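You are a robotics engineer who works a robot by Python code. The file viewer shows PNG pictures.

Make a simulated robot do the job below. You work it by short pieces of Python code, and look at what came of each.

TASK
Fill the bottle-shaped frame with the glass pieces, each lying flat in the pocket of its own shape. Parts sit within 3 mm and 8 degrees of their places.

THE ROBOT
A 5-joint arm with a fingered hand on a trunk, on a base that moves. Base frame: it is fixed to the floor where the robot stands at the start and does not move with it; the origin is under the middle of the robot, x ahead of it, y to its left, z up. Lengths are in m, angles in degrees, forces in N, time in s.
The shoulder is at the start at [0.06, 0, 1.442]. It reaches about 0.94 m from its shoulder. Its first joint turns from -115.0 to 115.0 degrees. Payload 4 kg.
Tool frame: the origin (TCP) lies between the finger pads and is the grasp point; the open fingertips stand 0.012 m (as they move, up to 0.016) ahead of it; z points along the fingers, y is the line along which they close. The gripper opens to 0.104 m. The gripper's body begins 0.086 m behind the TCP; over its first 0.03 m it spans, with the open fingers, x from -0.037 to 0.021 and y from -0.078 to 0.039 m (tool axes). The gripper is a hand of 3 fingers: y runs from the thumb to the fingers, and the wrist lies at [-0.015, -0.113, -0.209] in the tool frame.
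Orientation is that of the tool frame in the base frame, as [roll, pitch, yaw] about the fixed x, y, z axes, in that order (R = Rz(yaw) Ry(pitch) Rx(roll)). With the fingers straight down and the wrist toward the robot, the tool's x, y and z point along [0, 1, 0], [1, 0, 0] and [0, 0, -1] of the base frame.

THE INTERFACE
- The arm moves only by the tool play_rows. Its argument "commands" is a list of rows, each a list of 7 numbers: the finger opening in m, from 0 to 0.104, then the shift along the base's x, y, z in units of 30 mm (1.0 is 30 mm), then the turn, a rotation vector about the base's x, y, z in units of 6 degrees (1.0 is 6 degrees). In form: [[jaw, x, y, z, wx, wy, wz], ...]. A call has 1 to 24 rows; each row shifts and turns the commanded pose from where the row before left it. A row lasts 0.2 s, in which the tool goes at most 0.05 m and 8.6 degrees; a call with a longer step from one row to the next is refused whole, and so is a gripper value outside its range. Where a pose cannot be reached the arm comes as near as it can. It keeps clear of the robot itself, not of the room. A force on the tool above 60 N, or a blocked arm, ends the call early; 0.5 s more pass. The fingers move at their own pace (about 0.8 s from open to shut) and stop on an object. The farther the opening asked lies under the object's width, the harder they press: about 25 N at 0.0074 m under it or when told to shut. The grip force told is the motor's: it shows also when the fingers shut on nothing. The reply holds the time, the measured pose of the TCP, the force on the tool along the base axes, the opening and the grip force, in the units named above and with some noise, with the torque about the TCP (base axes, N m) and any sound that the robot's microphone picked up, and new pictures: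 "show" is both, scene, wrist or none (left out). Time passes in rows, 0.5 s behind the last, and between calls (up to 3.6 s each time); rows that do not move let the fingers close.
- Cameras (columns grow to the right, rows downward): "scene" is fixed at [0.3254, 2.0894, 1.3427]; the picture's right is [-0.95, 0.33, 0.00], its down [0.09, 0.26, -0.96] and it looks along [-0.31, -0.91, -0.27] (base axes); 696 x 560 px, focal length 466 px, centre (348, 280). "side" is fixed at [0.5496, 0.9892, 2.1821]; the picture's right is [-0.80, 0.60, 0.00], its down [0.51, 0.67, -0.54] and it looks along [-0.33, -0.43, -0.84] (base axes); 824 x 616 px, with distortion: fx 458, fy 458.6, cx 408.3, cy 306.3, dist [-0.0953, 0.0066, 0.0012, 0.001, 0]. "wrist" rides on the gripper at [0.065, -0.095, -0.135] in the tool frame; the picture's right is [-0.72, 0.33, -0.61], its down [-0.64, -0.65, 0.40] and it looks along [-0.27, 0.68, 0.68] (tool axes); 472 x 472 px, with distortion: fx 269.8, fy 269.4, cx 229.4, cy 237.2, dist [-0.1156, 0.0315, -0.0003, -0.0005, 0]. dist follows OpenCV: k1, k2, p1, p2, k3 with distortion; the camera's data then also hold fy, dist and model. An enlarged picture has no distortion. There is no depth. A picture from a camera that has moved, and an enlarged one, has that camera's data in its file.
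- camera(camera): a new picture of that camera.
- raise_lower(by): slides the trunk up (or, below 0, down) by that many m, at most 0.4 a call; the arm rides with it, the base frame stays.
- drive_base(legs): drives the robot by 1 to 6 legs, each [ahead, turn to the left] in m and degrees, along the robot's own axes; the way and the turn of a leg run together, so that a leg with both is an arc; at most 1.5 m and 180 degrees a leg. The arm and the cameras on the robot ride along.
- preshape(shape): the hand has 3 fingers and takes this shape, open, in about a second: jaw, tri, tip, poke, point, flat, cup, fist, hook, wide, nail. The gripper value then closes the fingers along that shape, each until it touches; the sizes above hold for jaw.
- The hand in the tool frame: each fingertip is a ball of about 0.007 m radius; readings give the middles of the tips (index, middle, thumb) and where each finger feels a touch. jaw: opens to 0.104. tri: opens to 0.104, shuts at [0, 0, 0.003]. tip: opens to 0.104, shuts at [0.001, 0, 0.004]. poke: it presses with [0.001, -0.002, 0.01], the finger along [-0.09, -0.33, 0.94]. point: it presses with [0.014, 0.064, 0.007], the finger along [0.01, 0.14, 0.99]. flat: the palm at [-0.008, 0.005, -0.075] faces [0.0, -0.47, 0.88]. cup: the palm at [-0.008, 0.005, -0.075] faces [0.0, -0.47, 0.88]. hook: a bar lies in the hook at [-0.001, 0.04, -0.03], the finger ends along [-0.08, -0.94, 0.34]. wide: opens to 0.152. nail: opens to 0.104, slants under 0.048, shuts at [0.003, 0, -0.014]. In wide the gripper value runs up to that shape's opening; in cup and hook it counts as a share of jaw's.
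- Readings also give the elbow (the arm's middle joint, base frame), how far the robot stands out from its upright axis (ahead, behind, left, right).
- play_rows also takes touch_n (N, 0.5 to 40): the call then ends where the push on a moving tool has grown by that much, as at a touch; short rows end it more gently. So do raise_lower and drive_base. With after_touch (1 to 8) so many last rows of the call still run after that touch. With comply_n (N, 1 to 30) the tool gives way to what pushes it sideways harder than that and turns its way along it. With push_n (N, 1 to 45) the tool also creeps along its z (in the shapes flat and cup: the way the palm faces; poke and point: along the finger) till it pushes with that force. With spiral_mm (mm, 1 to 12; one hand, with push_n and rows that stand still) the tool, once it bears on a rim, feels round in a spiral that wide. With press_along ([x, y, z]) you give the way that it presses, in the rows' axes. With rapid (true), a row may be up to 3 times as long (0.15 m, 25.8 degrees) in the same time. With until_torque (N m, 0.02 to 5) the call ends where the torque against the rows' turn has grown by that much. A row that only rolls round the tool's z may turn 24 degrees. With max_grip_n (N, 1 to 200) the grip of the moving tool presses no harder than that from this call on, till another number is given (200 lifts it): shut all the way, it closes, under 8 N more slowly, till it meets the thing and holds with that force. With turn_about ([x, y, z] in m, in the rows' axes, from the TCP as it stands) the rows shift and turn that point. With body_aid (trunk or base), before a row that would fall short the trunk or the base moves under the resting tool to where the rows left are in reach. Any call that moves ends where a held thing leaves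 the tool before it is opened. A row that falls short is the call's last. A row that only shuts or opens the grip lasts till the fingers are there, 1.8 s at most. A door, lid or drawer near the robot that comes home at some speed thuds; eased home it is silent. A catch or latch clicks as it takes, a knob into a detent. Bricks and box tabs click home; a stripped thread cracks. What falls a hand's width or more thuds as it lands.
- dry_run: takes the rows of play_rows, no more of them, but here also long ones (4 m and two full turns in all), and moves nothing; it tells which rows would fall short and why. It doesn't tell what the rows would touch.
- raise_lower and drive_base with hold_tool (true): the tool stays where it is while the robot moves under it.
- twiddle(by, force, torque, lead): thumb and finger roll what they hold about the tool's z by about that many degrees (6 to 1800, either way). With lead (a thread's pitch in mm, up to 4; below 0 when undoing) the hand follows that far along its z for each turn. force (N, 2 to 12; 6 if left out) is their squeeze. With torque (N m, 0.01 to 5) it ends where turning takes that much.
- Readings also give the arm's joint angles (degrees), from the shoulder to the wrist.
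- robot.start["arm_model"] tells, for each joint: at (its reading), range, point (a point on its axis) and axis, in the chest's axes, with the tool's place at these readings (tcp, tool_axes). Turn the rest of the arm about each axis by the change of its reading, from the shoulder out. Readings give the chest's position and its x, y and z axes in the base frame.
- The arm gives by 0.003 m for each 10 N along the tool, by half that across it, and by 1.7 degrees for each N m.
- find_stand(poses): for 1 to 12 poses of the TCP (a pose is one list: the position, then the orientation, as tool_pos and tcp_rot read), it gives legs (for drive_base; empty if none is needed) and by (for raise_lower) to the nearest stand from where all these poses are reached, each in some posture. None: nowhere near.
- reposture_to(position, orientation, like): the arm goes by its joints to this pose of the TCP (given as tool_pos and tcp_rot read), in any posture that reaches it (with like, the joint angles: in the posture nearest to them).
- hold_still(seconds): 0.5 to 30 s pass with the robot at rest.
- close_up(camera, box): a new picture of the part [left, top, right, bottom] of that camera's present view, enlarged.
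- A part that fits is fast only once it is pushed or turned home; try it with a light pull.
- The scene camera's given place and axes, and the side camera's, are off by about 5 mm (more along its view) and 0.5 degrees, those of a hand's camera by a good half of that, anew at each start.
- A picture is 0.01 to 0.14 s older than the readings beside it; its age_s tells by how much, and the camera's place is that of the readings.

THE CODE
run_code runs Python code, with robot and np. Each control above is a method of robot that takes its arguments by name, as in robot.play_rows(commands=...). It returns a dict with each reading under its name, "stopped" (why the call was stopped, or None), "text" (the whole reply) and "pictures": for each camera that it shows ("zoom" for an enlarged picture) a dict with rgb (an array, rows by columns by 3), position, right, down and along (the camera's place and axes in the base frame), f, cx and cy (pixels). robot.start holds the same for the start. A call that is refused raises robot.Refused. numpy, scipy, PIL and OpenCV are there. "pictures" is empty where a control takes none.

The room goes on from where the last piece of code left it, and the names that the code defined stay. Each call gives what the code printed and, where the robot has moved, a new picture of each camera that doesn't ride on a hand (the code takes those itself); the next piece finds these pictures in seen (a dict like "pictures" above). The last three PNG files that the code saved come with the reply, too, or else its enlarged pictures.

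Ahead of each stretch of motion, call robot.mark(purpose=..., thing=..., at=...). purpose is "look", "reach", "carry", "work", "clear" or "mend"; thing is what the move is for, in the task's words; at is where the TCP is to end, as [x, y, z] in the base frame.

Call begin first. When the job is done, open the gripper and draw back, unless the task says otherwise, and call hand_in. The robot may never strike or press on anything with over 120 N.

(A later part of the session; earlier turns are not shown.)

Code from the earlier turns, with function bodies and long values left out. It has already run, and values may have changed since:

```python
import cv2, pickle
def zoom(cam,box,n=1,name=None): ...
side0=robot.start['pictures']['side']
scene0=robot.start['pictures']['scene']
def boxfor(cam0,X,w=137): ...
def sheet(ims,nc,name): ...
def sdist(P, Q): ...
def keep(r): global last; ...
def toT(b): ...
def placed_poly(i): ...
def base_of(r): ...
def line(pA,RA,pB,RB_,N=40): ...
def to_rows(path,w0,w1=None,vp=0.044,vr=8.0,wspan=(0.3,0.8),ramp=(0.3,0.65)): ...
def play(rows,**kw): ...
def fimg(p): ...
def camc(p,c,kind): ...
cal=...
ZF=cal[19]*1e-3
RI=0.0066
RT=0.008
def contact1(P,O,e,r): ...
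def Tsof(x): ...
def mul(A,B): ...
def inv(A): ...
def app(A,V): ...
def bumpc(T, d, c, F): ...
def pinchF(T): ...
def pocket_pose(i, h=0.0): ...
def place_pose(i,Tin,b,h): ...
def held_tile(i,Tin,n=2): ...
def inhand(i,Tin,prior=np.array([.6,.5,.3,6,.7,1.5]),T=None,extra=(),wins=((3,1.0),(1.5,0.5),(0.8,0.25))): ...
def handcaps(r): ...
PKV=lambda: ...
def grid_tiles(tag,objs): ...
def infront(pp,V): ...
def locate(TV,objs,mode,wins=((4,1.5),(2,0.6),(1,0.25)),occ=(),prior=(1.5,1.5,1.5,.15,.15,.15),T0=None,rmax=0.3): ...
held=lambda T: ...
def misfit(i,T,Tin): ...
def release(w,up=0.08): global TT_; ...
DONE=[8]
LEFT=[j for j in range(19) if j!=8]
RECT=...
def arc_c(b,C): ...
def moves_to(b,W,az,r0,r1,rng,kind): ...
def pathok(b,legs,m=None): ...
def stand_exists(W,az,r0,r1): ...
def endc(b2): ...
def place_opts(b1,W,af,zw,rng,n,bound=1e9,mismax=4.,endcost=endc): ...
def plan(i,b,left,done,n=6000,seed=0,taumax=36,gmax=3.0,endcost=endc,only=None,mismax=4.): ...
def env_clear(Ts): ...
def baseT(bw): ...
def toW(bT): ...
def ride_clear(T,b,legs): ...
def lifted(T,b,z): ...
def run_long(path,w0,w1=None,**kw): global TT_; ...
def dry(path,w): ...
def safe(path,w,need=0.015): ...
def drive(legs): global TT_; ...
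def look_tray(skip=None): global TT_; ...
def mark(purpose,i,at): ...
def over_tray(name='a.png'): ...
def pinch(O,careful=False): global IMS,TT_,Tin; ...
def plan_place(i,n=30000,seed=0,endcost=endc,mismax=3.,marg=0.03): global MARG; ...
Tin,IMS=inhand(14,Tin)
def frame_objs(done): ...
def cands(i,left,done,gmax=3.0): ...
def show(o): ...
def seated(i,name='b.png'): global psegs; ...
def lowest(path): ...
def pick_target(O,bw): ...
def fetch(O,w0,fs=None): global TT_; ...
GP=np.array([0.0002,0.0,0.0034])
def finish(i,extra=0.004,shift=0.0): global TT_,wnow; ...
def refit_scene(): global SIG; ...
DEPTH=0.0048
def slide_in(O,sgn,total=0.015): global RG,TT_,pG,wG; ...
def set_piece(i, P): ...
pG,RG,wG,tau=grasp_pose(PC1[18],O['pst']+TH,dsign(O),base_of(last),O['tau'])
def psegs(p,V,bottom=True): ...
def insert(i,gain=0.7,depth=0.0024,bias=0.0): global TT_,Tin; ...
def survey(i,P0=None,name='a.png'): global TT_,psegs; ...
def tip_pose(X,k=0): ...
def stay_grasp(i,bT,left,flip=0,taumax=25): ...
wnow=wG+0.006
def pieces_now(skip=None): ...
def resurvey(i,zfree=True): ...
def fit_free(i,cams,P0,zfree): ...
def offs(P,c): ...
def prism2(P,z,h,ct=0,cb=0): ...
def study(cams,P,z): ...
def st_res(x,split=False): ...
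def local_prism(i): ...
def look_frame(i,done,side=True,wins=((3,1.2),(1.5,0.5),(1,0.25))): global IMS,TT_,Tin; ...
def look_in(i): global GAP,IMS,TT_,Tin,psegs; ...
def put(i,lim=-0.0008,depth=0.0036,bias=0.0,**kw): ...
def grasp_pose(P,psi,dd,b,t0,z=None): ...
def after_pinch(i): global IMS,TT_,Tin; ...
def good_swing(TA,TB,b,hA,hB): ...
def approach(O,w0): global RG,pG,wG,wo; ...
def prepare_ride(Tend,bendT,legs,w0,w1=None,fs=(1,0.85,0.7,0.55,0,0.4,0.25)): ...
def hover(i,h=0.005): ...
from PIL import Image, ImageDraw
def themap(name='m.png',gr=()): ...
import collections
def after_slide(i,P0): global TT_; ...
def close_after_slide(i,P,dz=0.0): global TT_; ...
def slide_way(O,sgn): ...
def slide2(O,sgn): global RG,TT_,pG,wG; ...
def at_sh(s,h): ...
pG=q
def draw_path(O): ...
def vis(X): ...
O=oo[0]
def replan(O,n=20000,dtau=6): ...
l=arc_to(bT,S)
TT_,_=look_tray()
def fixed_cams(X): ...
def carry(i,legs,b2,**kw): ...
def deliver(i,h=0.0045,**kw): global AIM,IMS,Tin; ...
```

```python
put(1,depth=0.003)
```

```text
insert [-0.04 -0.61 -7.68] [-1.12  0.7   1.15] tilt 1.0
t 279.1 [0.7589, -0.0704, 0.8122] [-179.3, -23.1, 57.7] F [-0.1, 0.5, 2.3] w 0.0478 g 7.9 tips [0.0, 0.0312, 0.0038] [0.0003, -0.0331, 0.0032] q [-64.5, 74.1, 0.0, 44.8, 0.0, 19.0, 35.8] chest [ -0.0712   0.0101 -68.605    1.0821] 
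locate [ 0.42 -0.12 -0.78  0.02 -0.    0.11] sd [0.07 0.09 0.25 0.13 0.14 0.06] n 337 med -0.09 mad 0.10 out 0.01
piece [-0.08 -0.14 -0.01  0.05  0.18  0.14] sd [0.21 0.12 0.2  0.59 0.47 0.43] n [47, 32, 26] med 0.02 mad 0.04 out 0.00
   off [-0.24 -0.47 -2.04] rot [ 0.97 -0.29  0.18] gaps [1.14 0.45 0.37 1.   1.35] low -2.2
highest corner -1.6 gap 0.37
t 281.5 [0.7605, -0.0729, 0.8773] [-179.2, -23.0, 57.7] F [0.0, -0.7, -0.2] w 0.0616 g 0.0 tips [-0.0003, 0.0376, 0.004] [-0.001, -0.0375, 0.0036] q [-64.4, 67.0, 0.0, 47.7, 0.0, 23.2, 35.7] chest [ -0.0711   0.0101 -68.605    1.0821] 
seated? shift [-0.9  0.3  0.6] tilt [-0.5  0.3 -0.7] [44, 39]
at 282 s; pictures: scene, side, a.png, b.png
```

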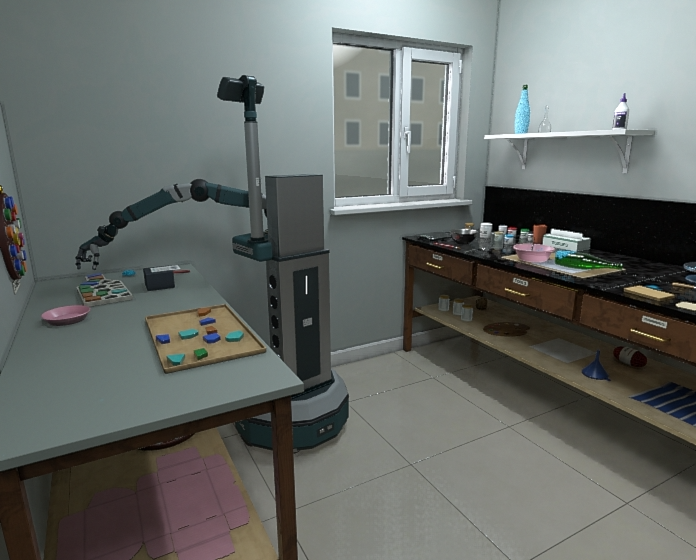

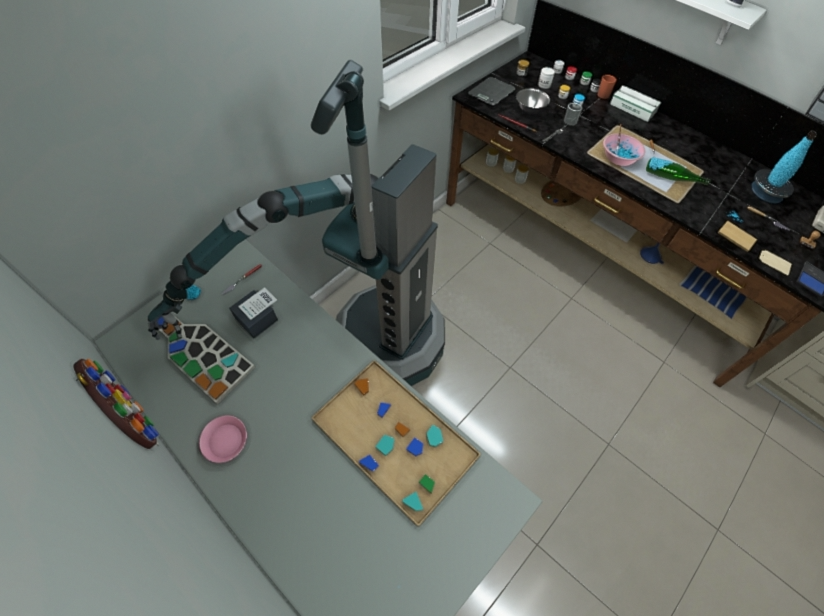

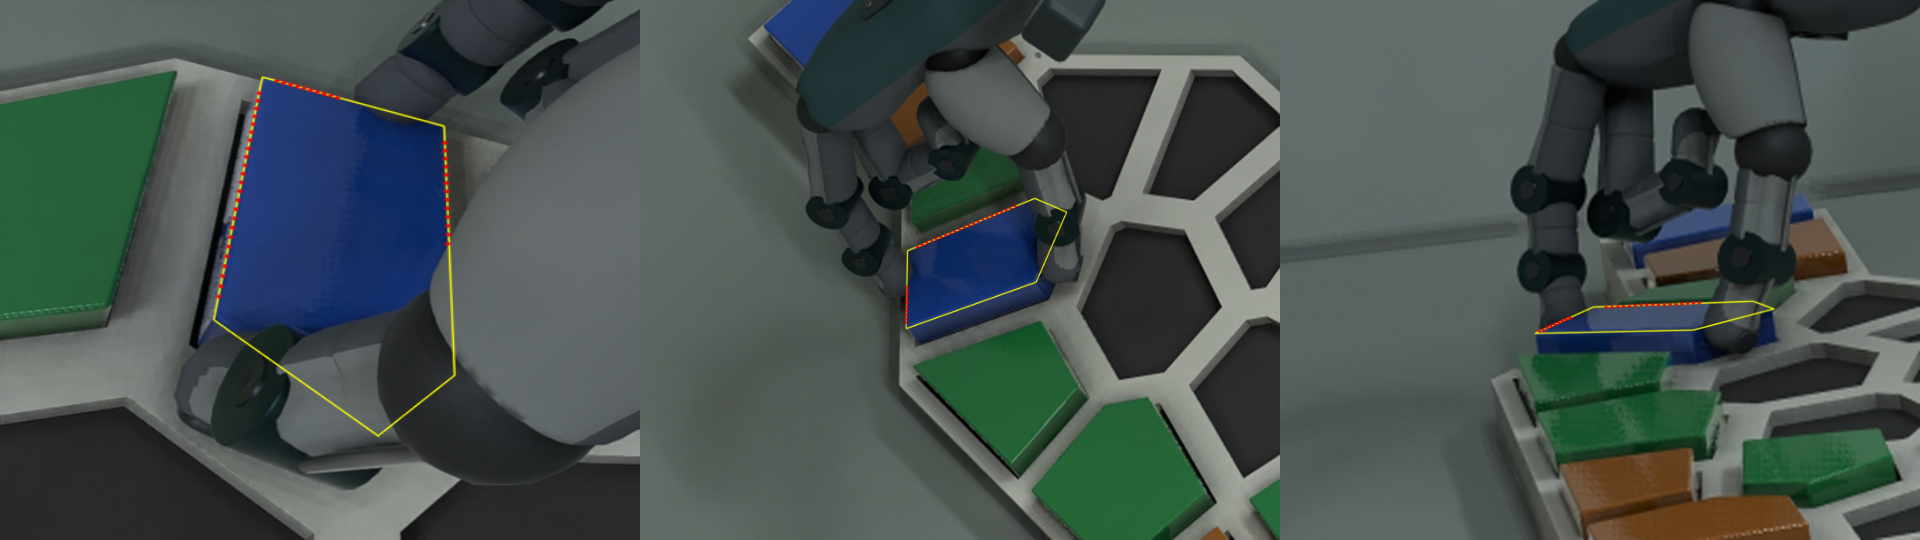

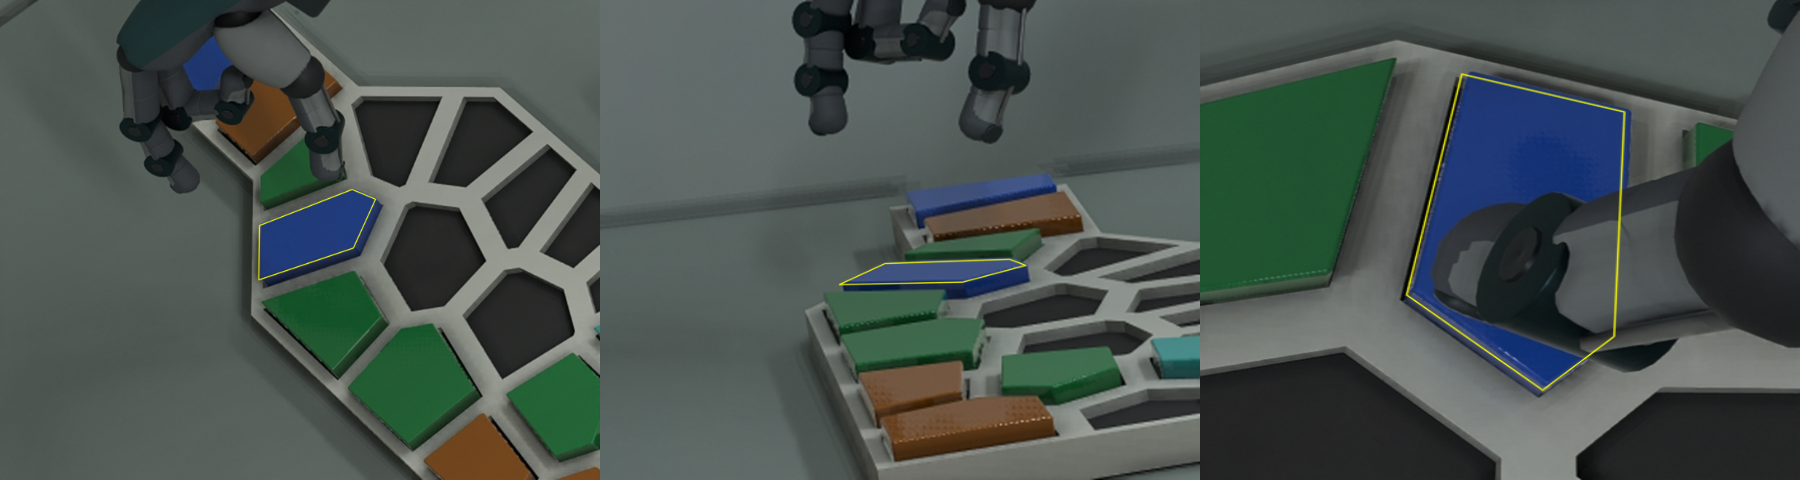

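```python
bT=toT(base_of(last))
oo=[]
for s in (1,2): oo+=plan(16,bT,LEFT,DONE,n=25000,seed=s,taumax=36,gmax=2.5)
oo.sort(key=lambda x:x['cost'])
for x in oo[:5]: show(x)
G=cands(16,LEFT,DONE,3.0);d=collections.defaultdict(list)
for c,g,Bf,nbd,cl in G: d[(round(g['al']/10)*10,round(min(nbd[0],0.01)*1e3))].append((round(c,2),round(g['a']),round(g['off']*1e3,1),round(g['vm']*1e3,1),(nbd*1e3).round(1).tolist(),round(cl*1e3,1)))
for k in sorted(d): print(k,[float(x) if not isinstance(x,list) else x for x in min(d[k])])
themap(gr=[(16,oo[0]['g'])])
```

```text
p16 cost 10.1 g 0.2(a2 off0 vm14 cl11) tau 2 flip 0 psf -8 az -30/-5 rho 0.36/0.66 mis 0.0 [[-0.92, -24.15]] [  -0.06    0.94 -102.36] [[0.99, 22.08]] [ -0.09  -0.04 -80.28]
      room index/thumb [ 0.3 50. ]
p16 cost 10.1 g 0.2(a2 off0 vm14 cl11) tau 5 flip 0 psf -8 az -26/-0 rho 0.33/0.66 mis 0.0 [[-0.88, -25.57]] [  -0.05    0.89 -103.77] [[1.0, 22.93]] [ -0.09  -0.1  -80.84]
      room index/thumb [ 0.3 50. ]
p16 cost 10.1 g 0.2(a2 off0 vm14 cl11) tau 2 flip 0 psf -8 az -31/-5 rho 0.38/0.65 mis 0.0 [[-0.94, -22.14]] [  -0.08    0.95 -100.34] [[0.99, 20.48]] [ -0.08  -0.03 -79.86]
      room index/thumb [ 0.3 50. ]
p16 cost 10.1 g 0.2(a2 off1 vm15 cl10) tau 3 flip 0 psf -8 az -30/-4 rho 0.36/0.66 mis 0.0 [[-0.92, -23.73]] [  -0.07    0.93 -101.94] [[0.99, 21.43]] [ -0.09  -0.05 -80.51]
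      room index/thumb [ 0.3 50. ]
p16 cost 10.1 g 0.2(a2 off1 vm15 cl10) tau 4 flip 0 psf -8 az -28/-2 rho 0.36/0.64 mis 0.0 [[-0.9, -23.93]] [  -0.07    0.92 -102.13] [[1.0, 23.47]] [ -0.07  -0.07 -78.67]
      room index/thumb [ 0.3 50. ]
(30, 0) [0.97, 11.0, 2.9, 6.6, [0.0, 29.4], 7.0]
(40, 0) [1.27, 19.0, 0.1, 7.8, [0.0, 22.9], 8.2]
(90, 0) [0.94, 16.0, 0.4, 8.9, [0.1, 22.8], 37.4]
(100, 0) [0.64, 12.0, 0.4, 7.0, [0.1, 24.7], 38.8]
(140, 0) [1.08, 17.0, 0.2, 7.8, [0.3, 48.1], 15.2]
(150, 0) [0.27, 6.0, 0.2, 12.5, [0.3, 51.2], 12.1]
(160, 0) [0.19, 2.0, 0.2, 14.0, [0.3, 50.1], 11.1]
(170, 0) [1.16, 18.0, 0.2, 9.1, [0.3, 45.8], 7.2]
at 282 s; pictures: m.png
```

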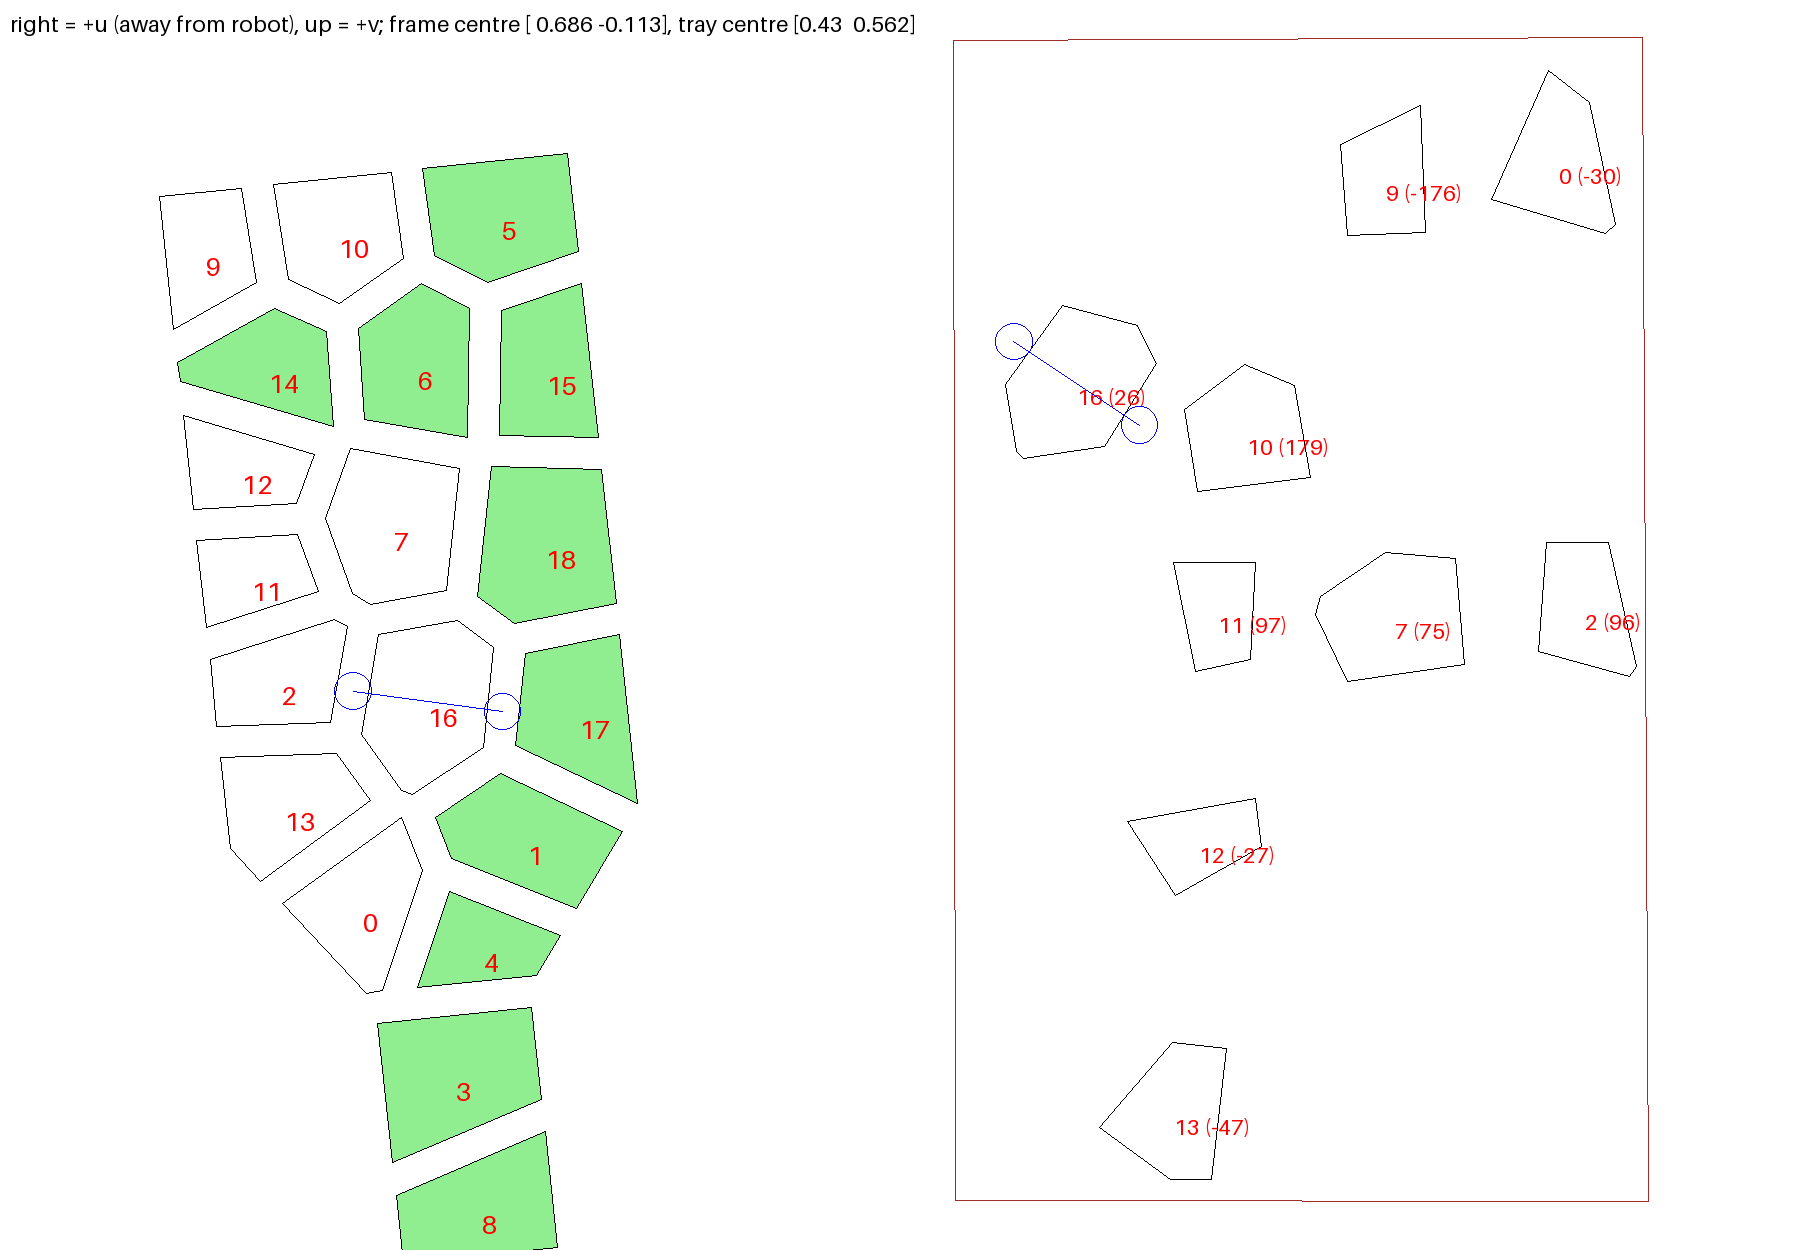

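```python
O=oo[2];fetch(O,wnow)
```

```text
ride as is, box 0.10 wall 0.17
t 286.4 [0.4962, 0.5495, 0.876] [-179.3, -23.0, 34.7] F [0.6, 0.4, -0.4] w 0.0616 g 0.1 tips [-0.0003, 0.0376, 0.004] [-0.001, -0.0375, 0.0036] q [-64.4, 67.0, 0.0, 47.7, 0.0, 23.2, 35.7] chest [ -0.234    0.9516 -91.6847   1.0819] 
   landed [  -0.072    0.977 -101.285] error [ 8. 23.] -0.9 clear 0.040
grasp tau 0.0 w 44.1 open 59.0 [-68.  37. 123. -17.   0.]
   q min [-68.  30.  48. -15.   0.] max [-64.  67. 124.  23.  36.] box 0.435 wall 0.328 every row is in reach
t 288.9 [0.2301, 0.6989, 0.8139] [-179.7, -0.1, 65.9] F [-0.2, -0.6, 0.0] w 0.0602 g 0.1 tips [0.0006, 0.036, 0.004] [-0.001, -0.0375, 0.0036] q [-67.7, 34.6, 0.0, 123.5, 0.0, -15.0, 0.1] chest [ -0.2344   0.9513 -91.7019   1.0819] 
   read-aim [-0.27 -1.87 -1.93] [ 0.2   0.24 -0.1 ]
locate [-0.88 -0.06 -0.07 -0.03  0.02  0.03] sd [0.19 0.17 0.28 0.06 0.07 0.06] n 324 med 0.05 mad 0.09 out 0.00
   true-aim [-2.15 -1.39 -2.12]
at 289 s; pictures: scene, side, a.png
```

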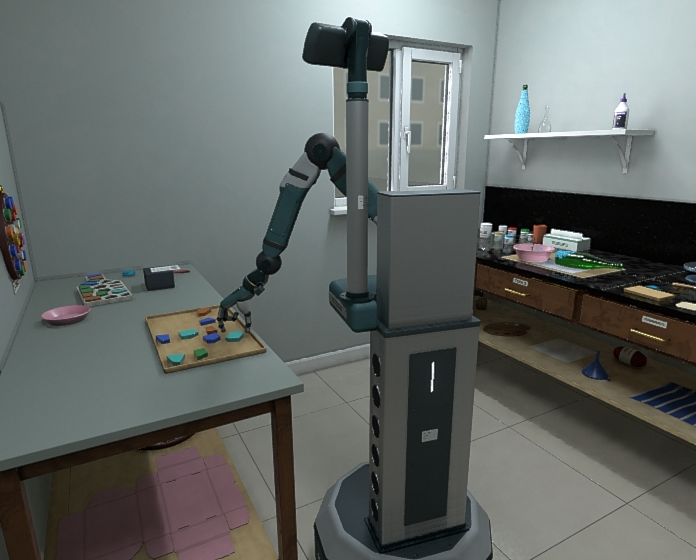

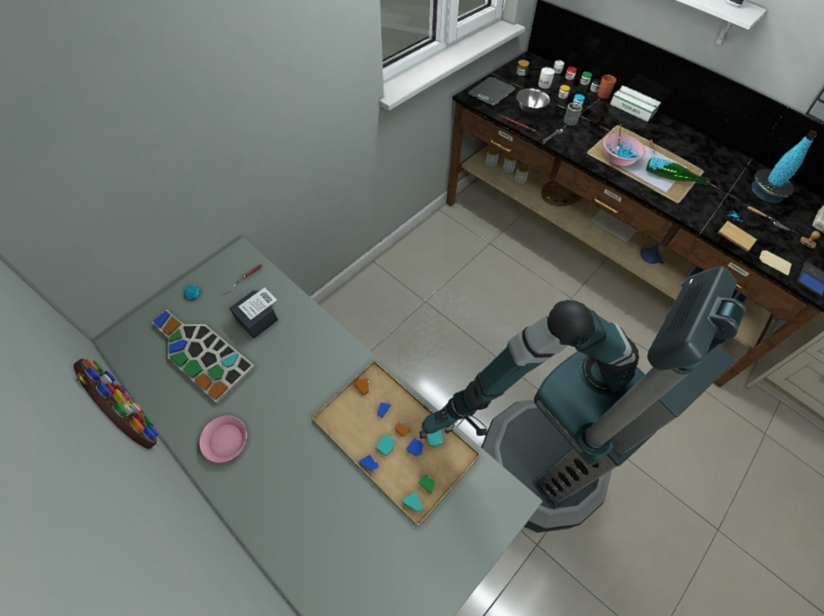

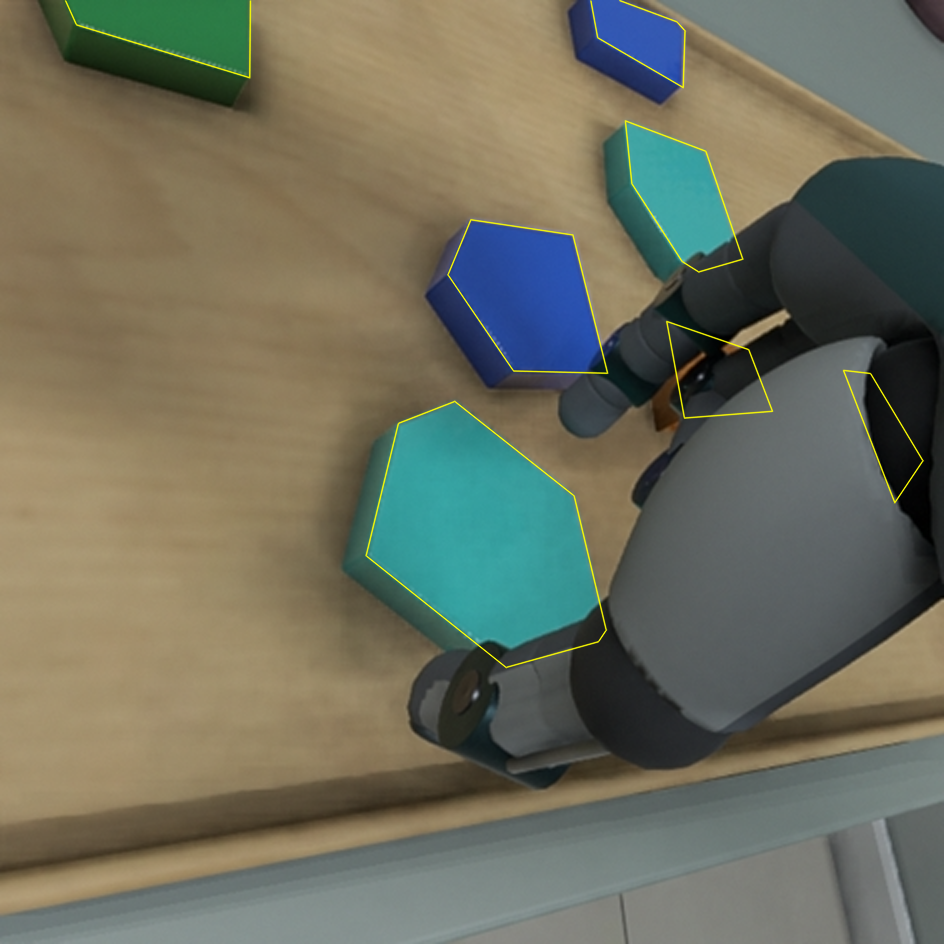

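```python
pG=pG+[0,0,0.0003]
pinch(O,careful=True);print(last['width'],wG)
```

```text
t 289.9 [0.2316, 0.7014, 0.8013] [179.9, -0.3, 66.0] F [-0.2, -0.3, -0.1] w 0.0602 g 0.3 tips [0.0006, 0.036, 0.004] [-0.001, -0.0375, 0.0036] q [-67.9, 36.9, 0.0, 123.1, 0.0, -17.2, 0.3] chest [ -0.2342   0.9511 -91.6961   1.0819] 
locate [-0.68 -0.51 -1.01 -0.06  0.03 -0.03] sd [0.21 0.17 0.27 0.05 0.07 0.06] n 319 med 0.06 mad 0.09 out 0.00
   true-aim [-0.03 -0.3   0.07]
t 291.6 [0.2316, 0.7014, 0.8011] [179.9, -0.3, 66.0] F [1.8, 0.4, 0.2] w 0.0386 g 8.1 tips [-0.0003, 0.0251, 0.0038] [-0.0002, -0.0301, 0.0026] q [-67.9, 37.0, 0.0, 123.1, 0.0, -17.2, 0.3] chest [ -0.2341   0.9512 -91.6961   1.0819] 
   touch [[0.0, 0.0208, 0.0035], None, [-0.0008, -0.023, 0.0026]]
locate [-0.76 -0.62 -0.98 -0.04  0.02 -0.01] sd [0.27 0.22 0.3  0.06 0.08 0.07] n 261 med 0.07 mad 0.10 out 0.00
   true-aim [-0.11 -0.38 -0.1 ]
piece [-1.45 -0.01 -0.14 -0.18 -0.03  0.47] sd [0.15 0.14 0.11 0.22 0.31 0.58] n [74, 55, 80] med 0.00 mad 0.12 out 0.01
   pinch height over underside 11.0
0.0386 0.044104291945017485
at 292 s; pictures: scene, side, c.png
```

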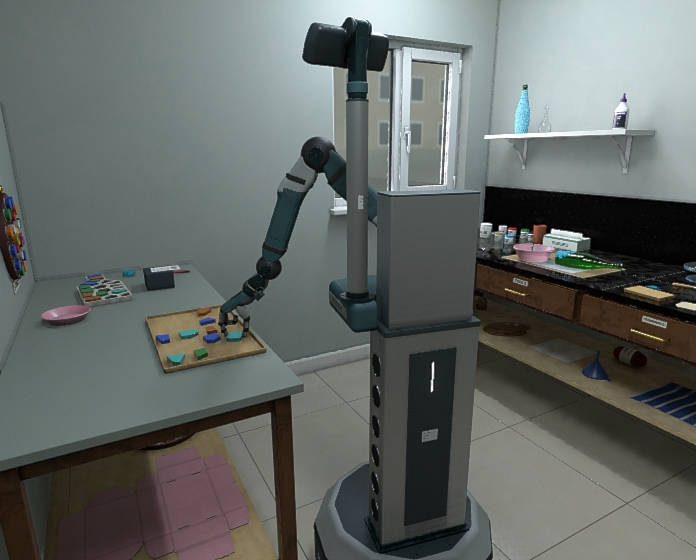

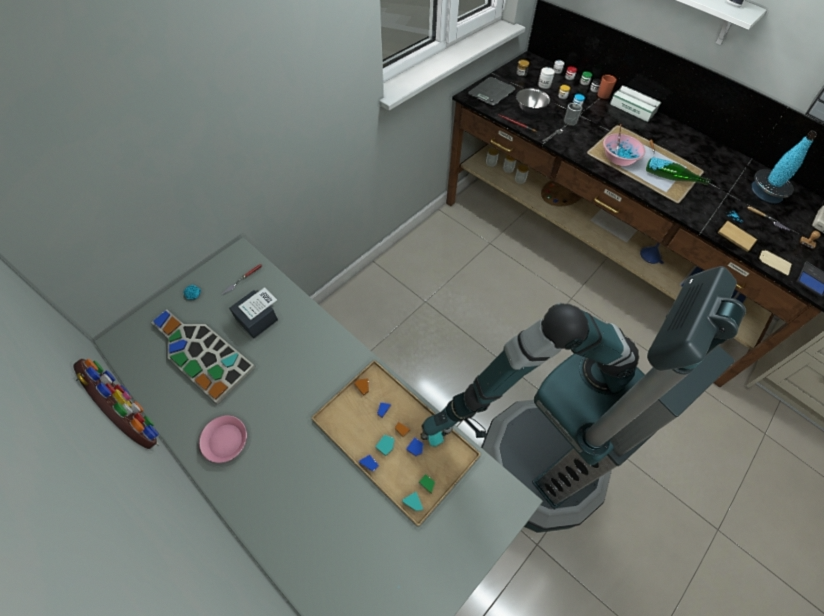

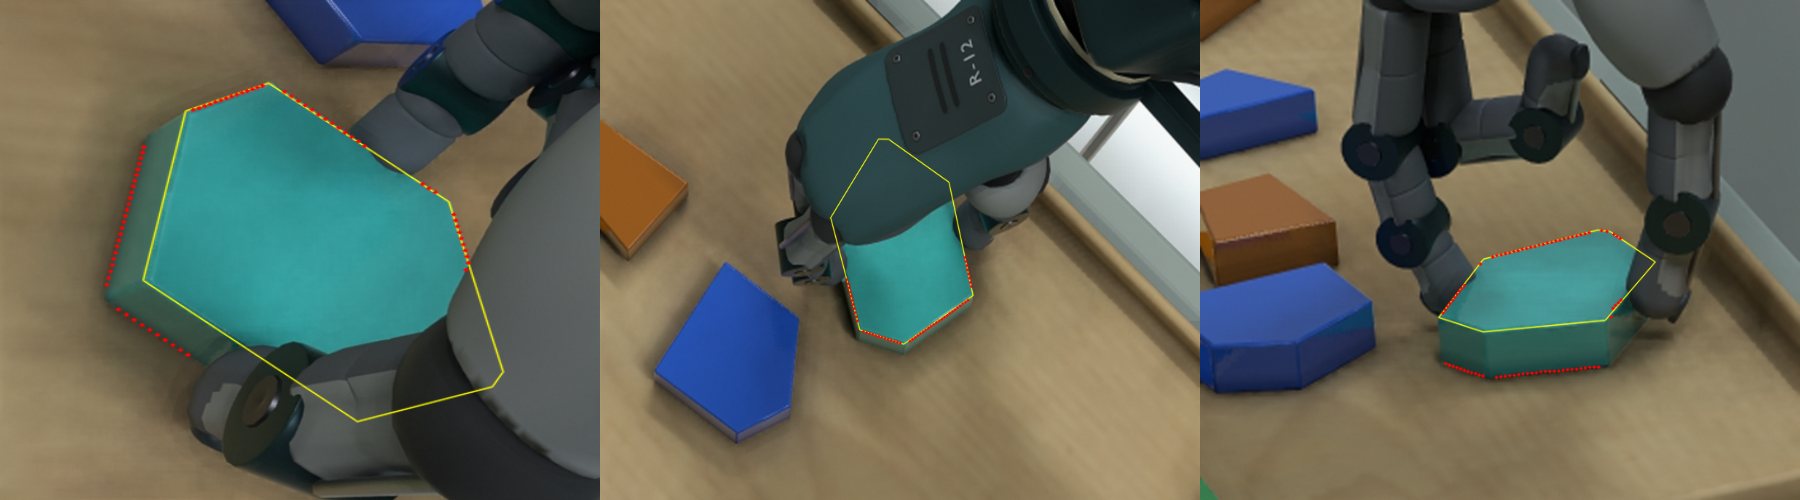

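```python
g_,low=deliver(16,h=0.0055)
```

```text
place plan cost 4.8 az -7.7 rho 0.67 mis 0.1 [[0.978, 20.889]] [ -0.087   0.004 -80.407] clear 0.116
ride f 1 z 0.878 box 0.08 wall 0.20
   q min [-73.  30.  47. -17.   0.] max [-68.  65. 124.  30.   1.] box 0.551 wall 0.296 every row is in reach
t 294.1 [0.5062, 0.6516, 0.8796] [-179.9, -0.3, 70.6] F [-0.4, -0.1, -1.6] w 0.0373 g 8.0 tips [-0.0003, 0.0251, 0.0038] [-0.0002, -0.0301, 0.0026] q [-72.8, 65.5, 0.0, 46.4, 0.0, 31.1, 0.6] chest [ -0.234    0.9511 -91.6961   1.0819] 
   read-aim [0.3  0.17 1.6 ] [0.06 0.19 0.05]
t 299.1 [0.716, -0.0053, 0.8792] [-180.0, -0.4, 92.1] F [-0.2, 0.3, -1.6] w 0.0373 g 7.8 tips [-0.0003, 0.0251, 0.0038] [-0.0002, -0.0301, 0.0026] q [-72.8, 65.4, 0.0, 46.8, 0.0, 30.8, 0.6] chest [ -0.0832   0.0004 -70.2151   1.0805] 
   landed [ -0.082   0.014 -79.815] error [ 5. 10.] 0.6 clear 0.111
locate [-0.26 -0.07 -0.09 -0.08 -0.04 -0.04] sd [0.2  0.14 0.23 0.1  0.13 0.04] n 548 med -0.04 mad 0.08 out 0.02
   true-aim [0.6  0.75 0.41] [-0.08 -0.05 -0.08]
piece [-0.11 -0.52 -0.13 -0.46  0.26 -0.53] sd [0.12 0.13 0.1  0.21 0.36 0.42] n [54, 82, 66] med 0.01 mad 0.08 out 0.01
   off [ 3.86 20.23 65.62] rot [-0.5   0.29  0.05] gaps [-16.72   4.73  18.05  21.58  12.9   -4.17 -18.75] low 65.4
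tilt -1.4 [-71.  70.  49.  24.  -1.]
   q min [-73.  65.  47.  24.  -1.] max [-71.  70.  49.  31.   1.] box 0.086 wall 0.193 every row is in reach
t 301.1 [0.7122, -0.0256, 0.8197] [179.7, 0.5, 91.9] F [-1.0, 0.7, -0.8] w 0.0368 g 8.2 tips [-0.0003, 0.0251, 0.0038] [-0.0015, -0.0298, 0.0027] q [-71.4, 69.4, 0.0, 49.1, 0.0, 24.2, -0.9] chest [ -0.0823   0.0019 -70.2132   1.0816] 
   read-aim [0.02 0.11 0.77] [ 0.11  0.06 -0.07]
locate [-0.18  0.36 -0.09 -0.14 -0.01 -0.03] sd [0.08 0.08 0.16 0.09 0.13 0.05] n 502 med -0.07 mad 0.08 out 0.02
   true-aim [-0.88  0.26  0.57] [-0.04  0.02 -0.13]
piece [-0.21 -0.54 -0.26 -0.47 -0.08  1.26] sd [0.11 0.12 0.11 0.24 0.38 0.42] n [72, 75, 67] med 0.00 mad 0.09 out 0.00
   off [-0.99 -0.46  5.92] rot [-1.92 -0.14  1.13] gaps [ 0.76 -0.49 -0.18  0.4   0.9   1.76  1.75] low 4.9
at 301 s; pictures: scene, side, a.png
```

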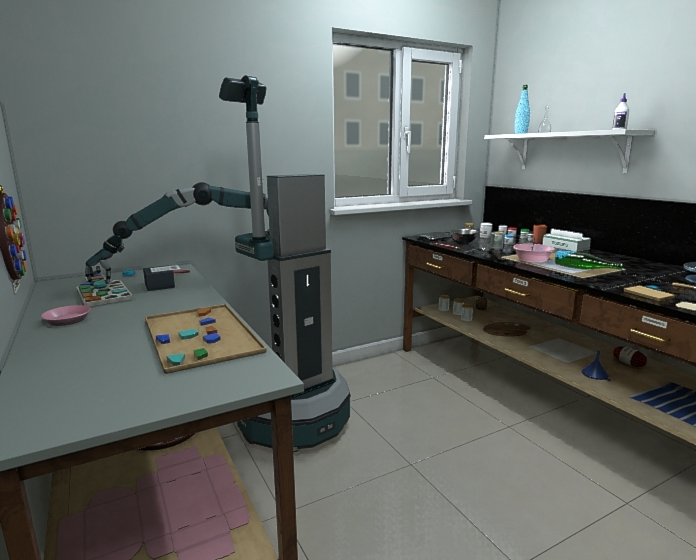

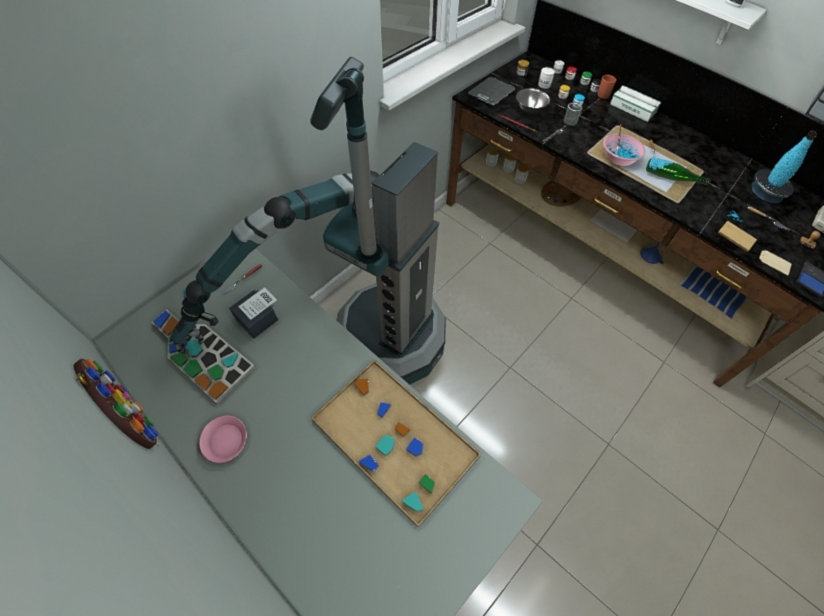

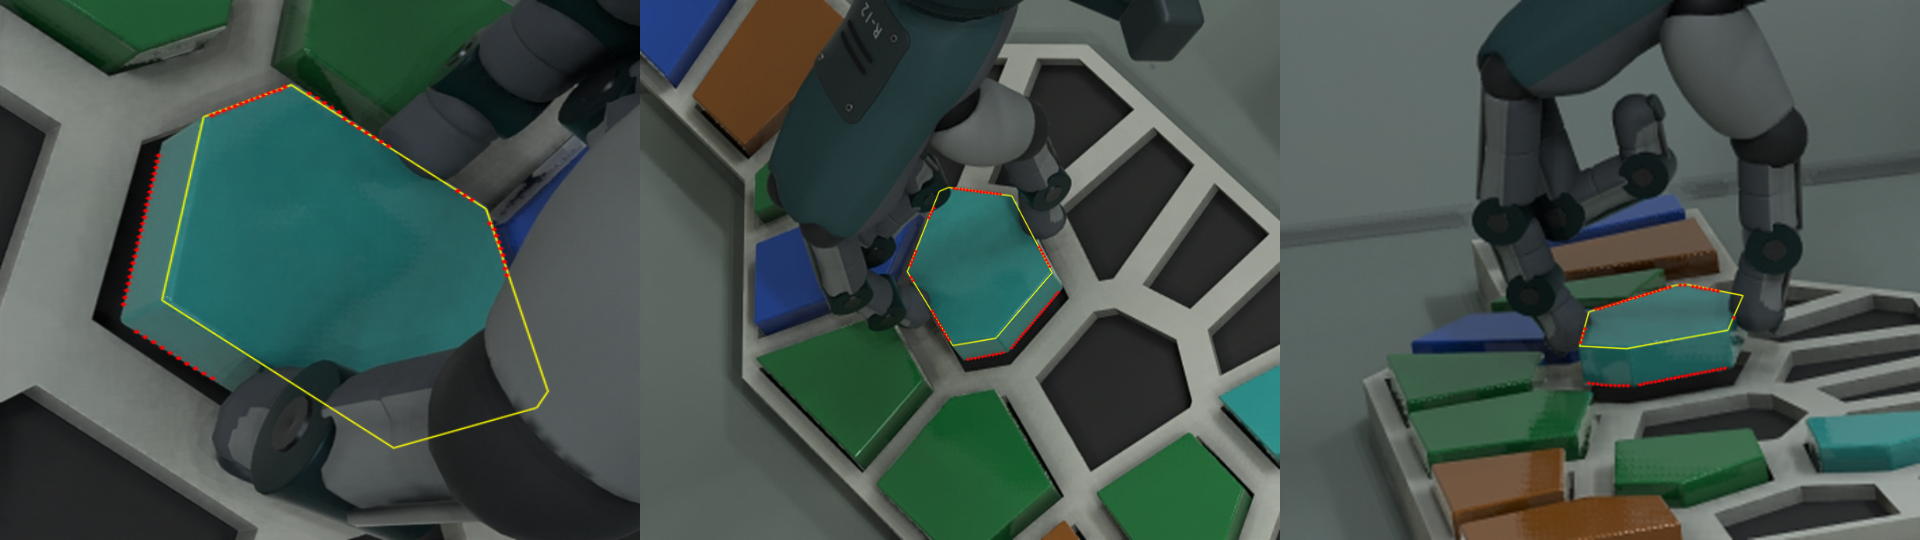

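```python
hi=insert(16,depth=0.0027);print('highest corner %.1f gap %.2f'%(hi*1e3,GAP*1e3),last.get('touch'));sheet([cv2.resize(x,(640,540)) for x in IMS],3,'a.png')
Bi=TT_[0]+TT_[1]@np.array(last['fingertips'][0]);print('index to 17',sdist(placed_poly(17),Bi[None,:2])[0]*1e3,'height over frame',(Bi[2]-ZF)*1e3)
c1=camc(zoom('scene',boxfor(scene0,Bi,25)),cal,'scene');Image.fromarray(c1['rgb']).resize((1044,840)).save('b.png')
```

```text
insert [ 0.83  0.25 -8.16] [ 0.89  0.12 -1.13] tilt -1.0
t 302.9 [0.7136, -0.0258, 0.8119] [-180.0, -0.2, 91.0] F [-0.4, -0.4, -0.8] w 0.0366 g 7.5 tips [-0.0003, 0.0251, 0.0038] [-0.0015, -0.0298, 0.0027] q [-71.3, 70.9, 0.0, 47.6, 0.0, 24.5, 0.2] chest [ -0.0824   0.0019 -70.2078   1.0816] 
locate [-0.39 -0.06 -0.34 -0.16  0.01 -0.04] sd [0.07 0.08 0.16 0.09 0.13 0.05] n 474 med -0.07 mad 0.08 out 0.01
piece [ 0.09  0.13  0.11  0.25 -0.12 -0.53] sd [0.13 0.16 0.21 0.5  0.47 0.45] n [38, 42, 35] med -0.03 mad 0.09 out 0.01
   off [ 0.15 -0.22 -2.8 ] rot [-1.01  0.1  -0.34] gaps [1.18 1.05 0.82 0.78 0.67 0.68 1.04] low -3.3
highest corner -2.1 gap 0.67 [[-0.0006, 0.0198, 0.0044], None, [-0.0006, -0.0243, 0.0036]]
index to 17 [9.3254] height over frame 8.075159903392471
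at 303 s; pictures: scene, side, a.png, b.png
```

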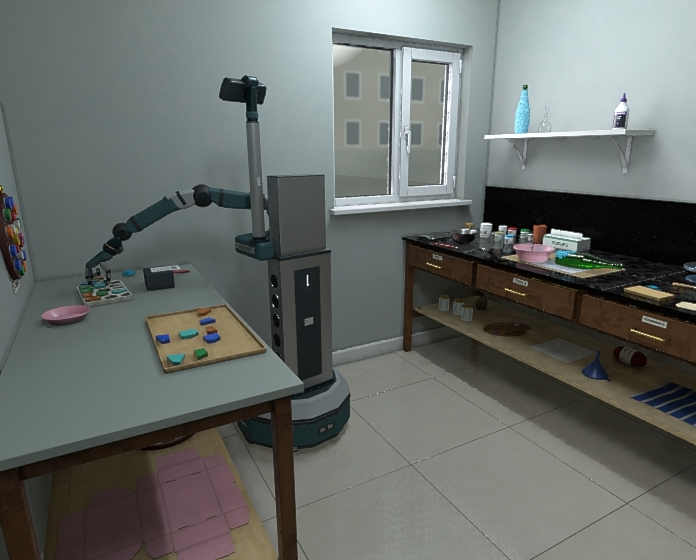

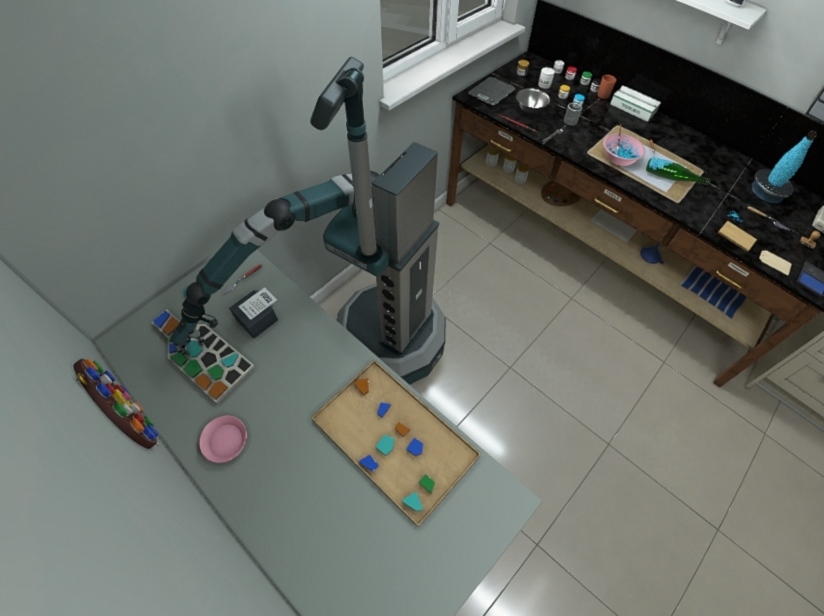

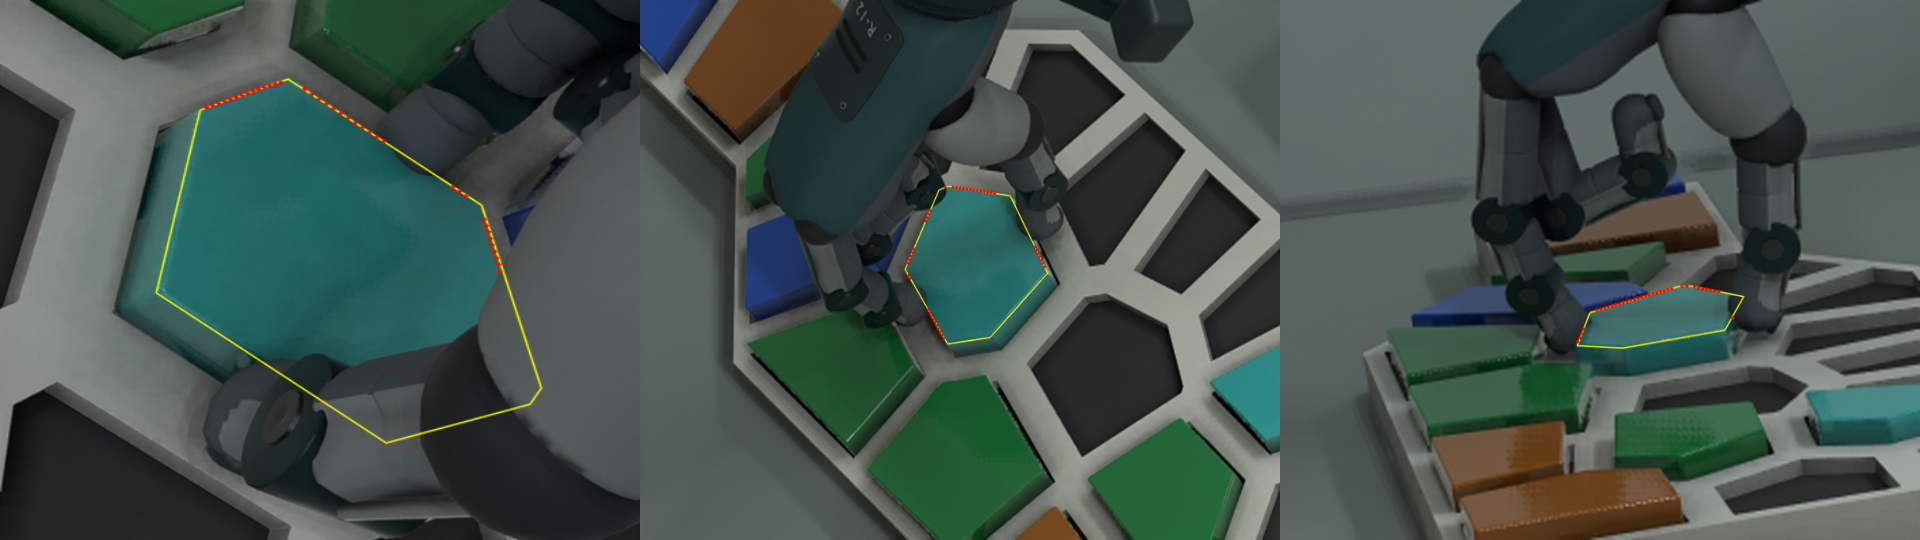

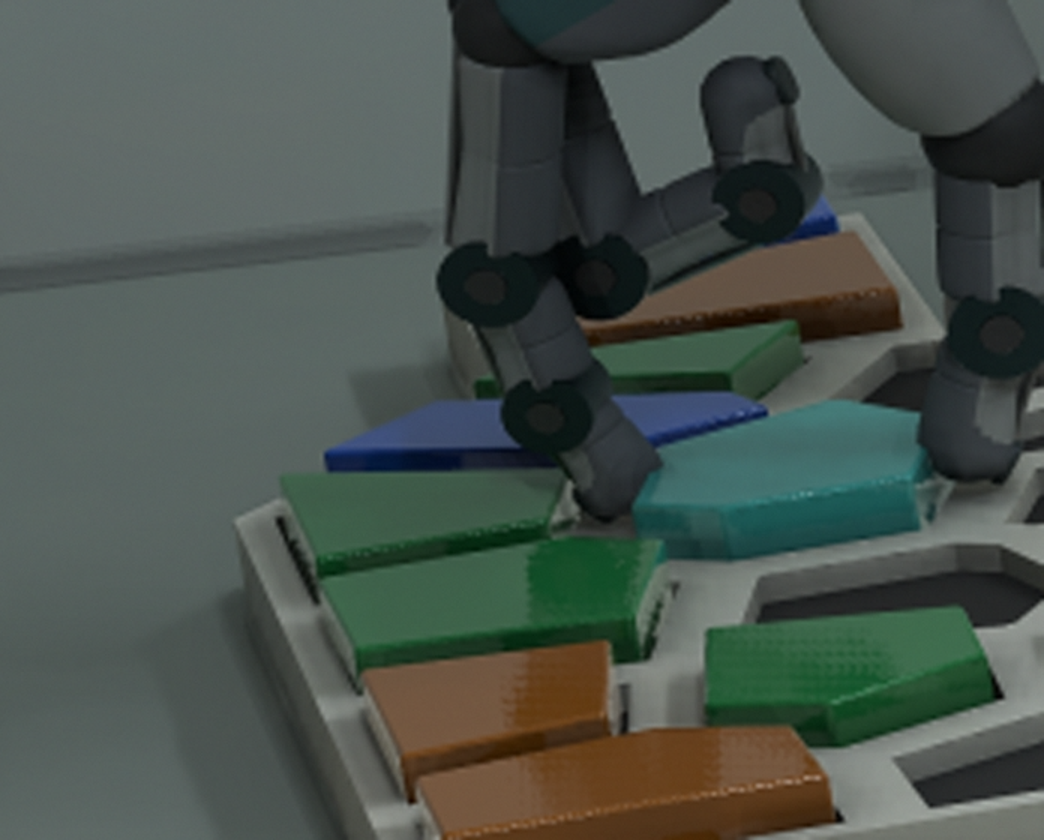

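```python
def sides_in_hand(i):
    P=mul(TT_,Tin);V=app(P,local_prism(i));n=len(V)//2;F=pinchF(TT_);G=TT_[0]+TT_[1]@GP
    s1,_=contact1(V[:n,:2],G[:2],F[:2,0],RI);s2,_=contact1(V[:n,:2],G[:2],-F[:2,0],RT);return s1-RI,s2-RT
def finish2(i,ci=0.0007,ct=0.0024):
    # open so that the index clears the piece by ci and the thumb by ct
    global TT_,wnow
    a,b_=sides_in_hand(i);w=a+b_+ci+ct;shift=(a+ci)-w/2;print('sides %.1f %.1f open %.1f shift %.1f'%(a*1e3,b_*1e3,w*1e3,shift*1e3))
    up=0.878-TT_[0][2];mark('clear',i,TT_[0]+[0,0,up]);sh=pinchF(TT_)[:,0]*shift;k=min(0.4,0.0008/max(abs(shift),1e-6))
    rows=([[0.0,*map(float,sh*k/0.03),0,0,0],[w,*map(float,sh*(1-k)/0.03),0,0,0]] if abs(shift)>0.0012 else [[w,*map(float,sh/0.03),0,0,0]])+[[w,0,0,0,0,0,0],[w,0,0,0.003/0.03,0,0,0]]
    p1=TT_[0]+sh+[0,0,0.003];p2=p1+[0,0,up-0.003]
    rows+=to_rows(line(p1,TT_[1],p2,TT_[1]),w,vp=0.035,ramp=(0.3,0.8))
    play(rows);TT_=(p2,TT_[1]);seated(i,'b.png');DONE.append(i);LEFT.remove(i);wnow=w
finish2(16)
P=survey(16,pocket_pose(16,-DEPTH),'a.png');P=survey(17,pocket_pose(17,-DEPTH),'c.png')
```

```text
sides 20.2 23.9 open 47.2 shift -2.7
t 304.9 [0.7104, -0.0256, 0.8789] [-180.0, -0.2, 91.0] F [1.0, 0.1, -0.1] w 0.0469 g 0.1 tips [-0.0006, 0.0312, 0.0052] [0.0001, -0.0317, 0.0033] q [-71.3, 63.6, 0.0, 50.3, 0.0, 29.0, 0.2] chest [ -0.0824   0.0019 -70.2151   1.0816] 
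seated? shift [-0.9  0.   0.6] tilt [-0.3 -0.4  0. ] [61, 36]
locate [-0.45 -0.35 -0.46 -0.15  0.   -0.04] sd [0.2  0.16 0.2  0.11 0.14 0.05] n 476 med -0.05 mad 0.08 out 0.00
   off [-0.81 -0.11 -4.55] rot [-0.19 -0.41  0.13] gaps [0.77 0.11 0.3  0.71 1.41 1.76 1.44] low -4.7
underside heights [-4.5 -4.7 -4.5 -4.3 -4.3 -4.2 -4.4] 
corners [[5.0, 32.0], [-23.0, 21.0], [-23.0, -16.0], [-4.0, -35.0], [-1.0, -36.0], [22.0, -13.0], [20.0, 24.0]] mad 0.08
locate [-0.45 -0.35 -0.46 -0.15  0.   -0.04] sd [0.2  0.16 0.2  0.11 0.14 0.05] n 476 med -0.05 mad 0.08 out 0.00
   off [ 0.02 -0.41 -4.66] rot [-0.62 -0.01 -0.09] gaps [0.95 0.55 1.01 1.37] low -4.9
underside heights [-4.7 -4.4 -4.2 -4.9] 
corners [[-23.0, 18.0], [-21.0, -16.0], [26.0, -30.0], [10.0, 31.0]] mad 0.06
at 305 s; pictures: scene, side, b.png, a.png, c.png
```

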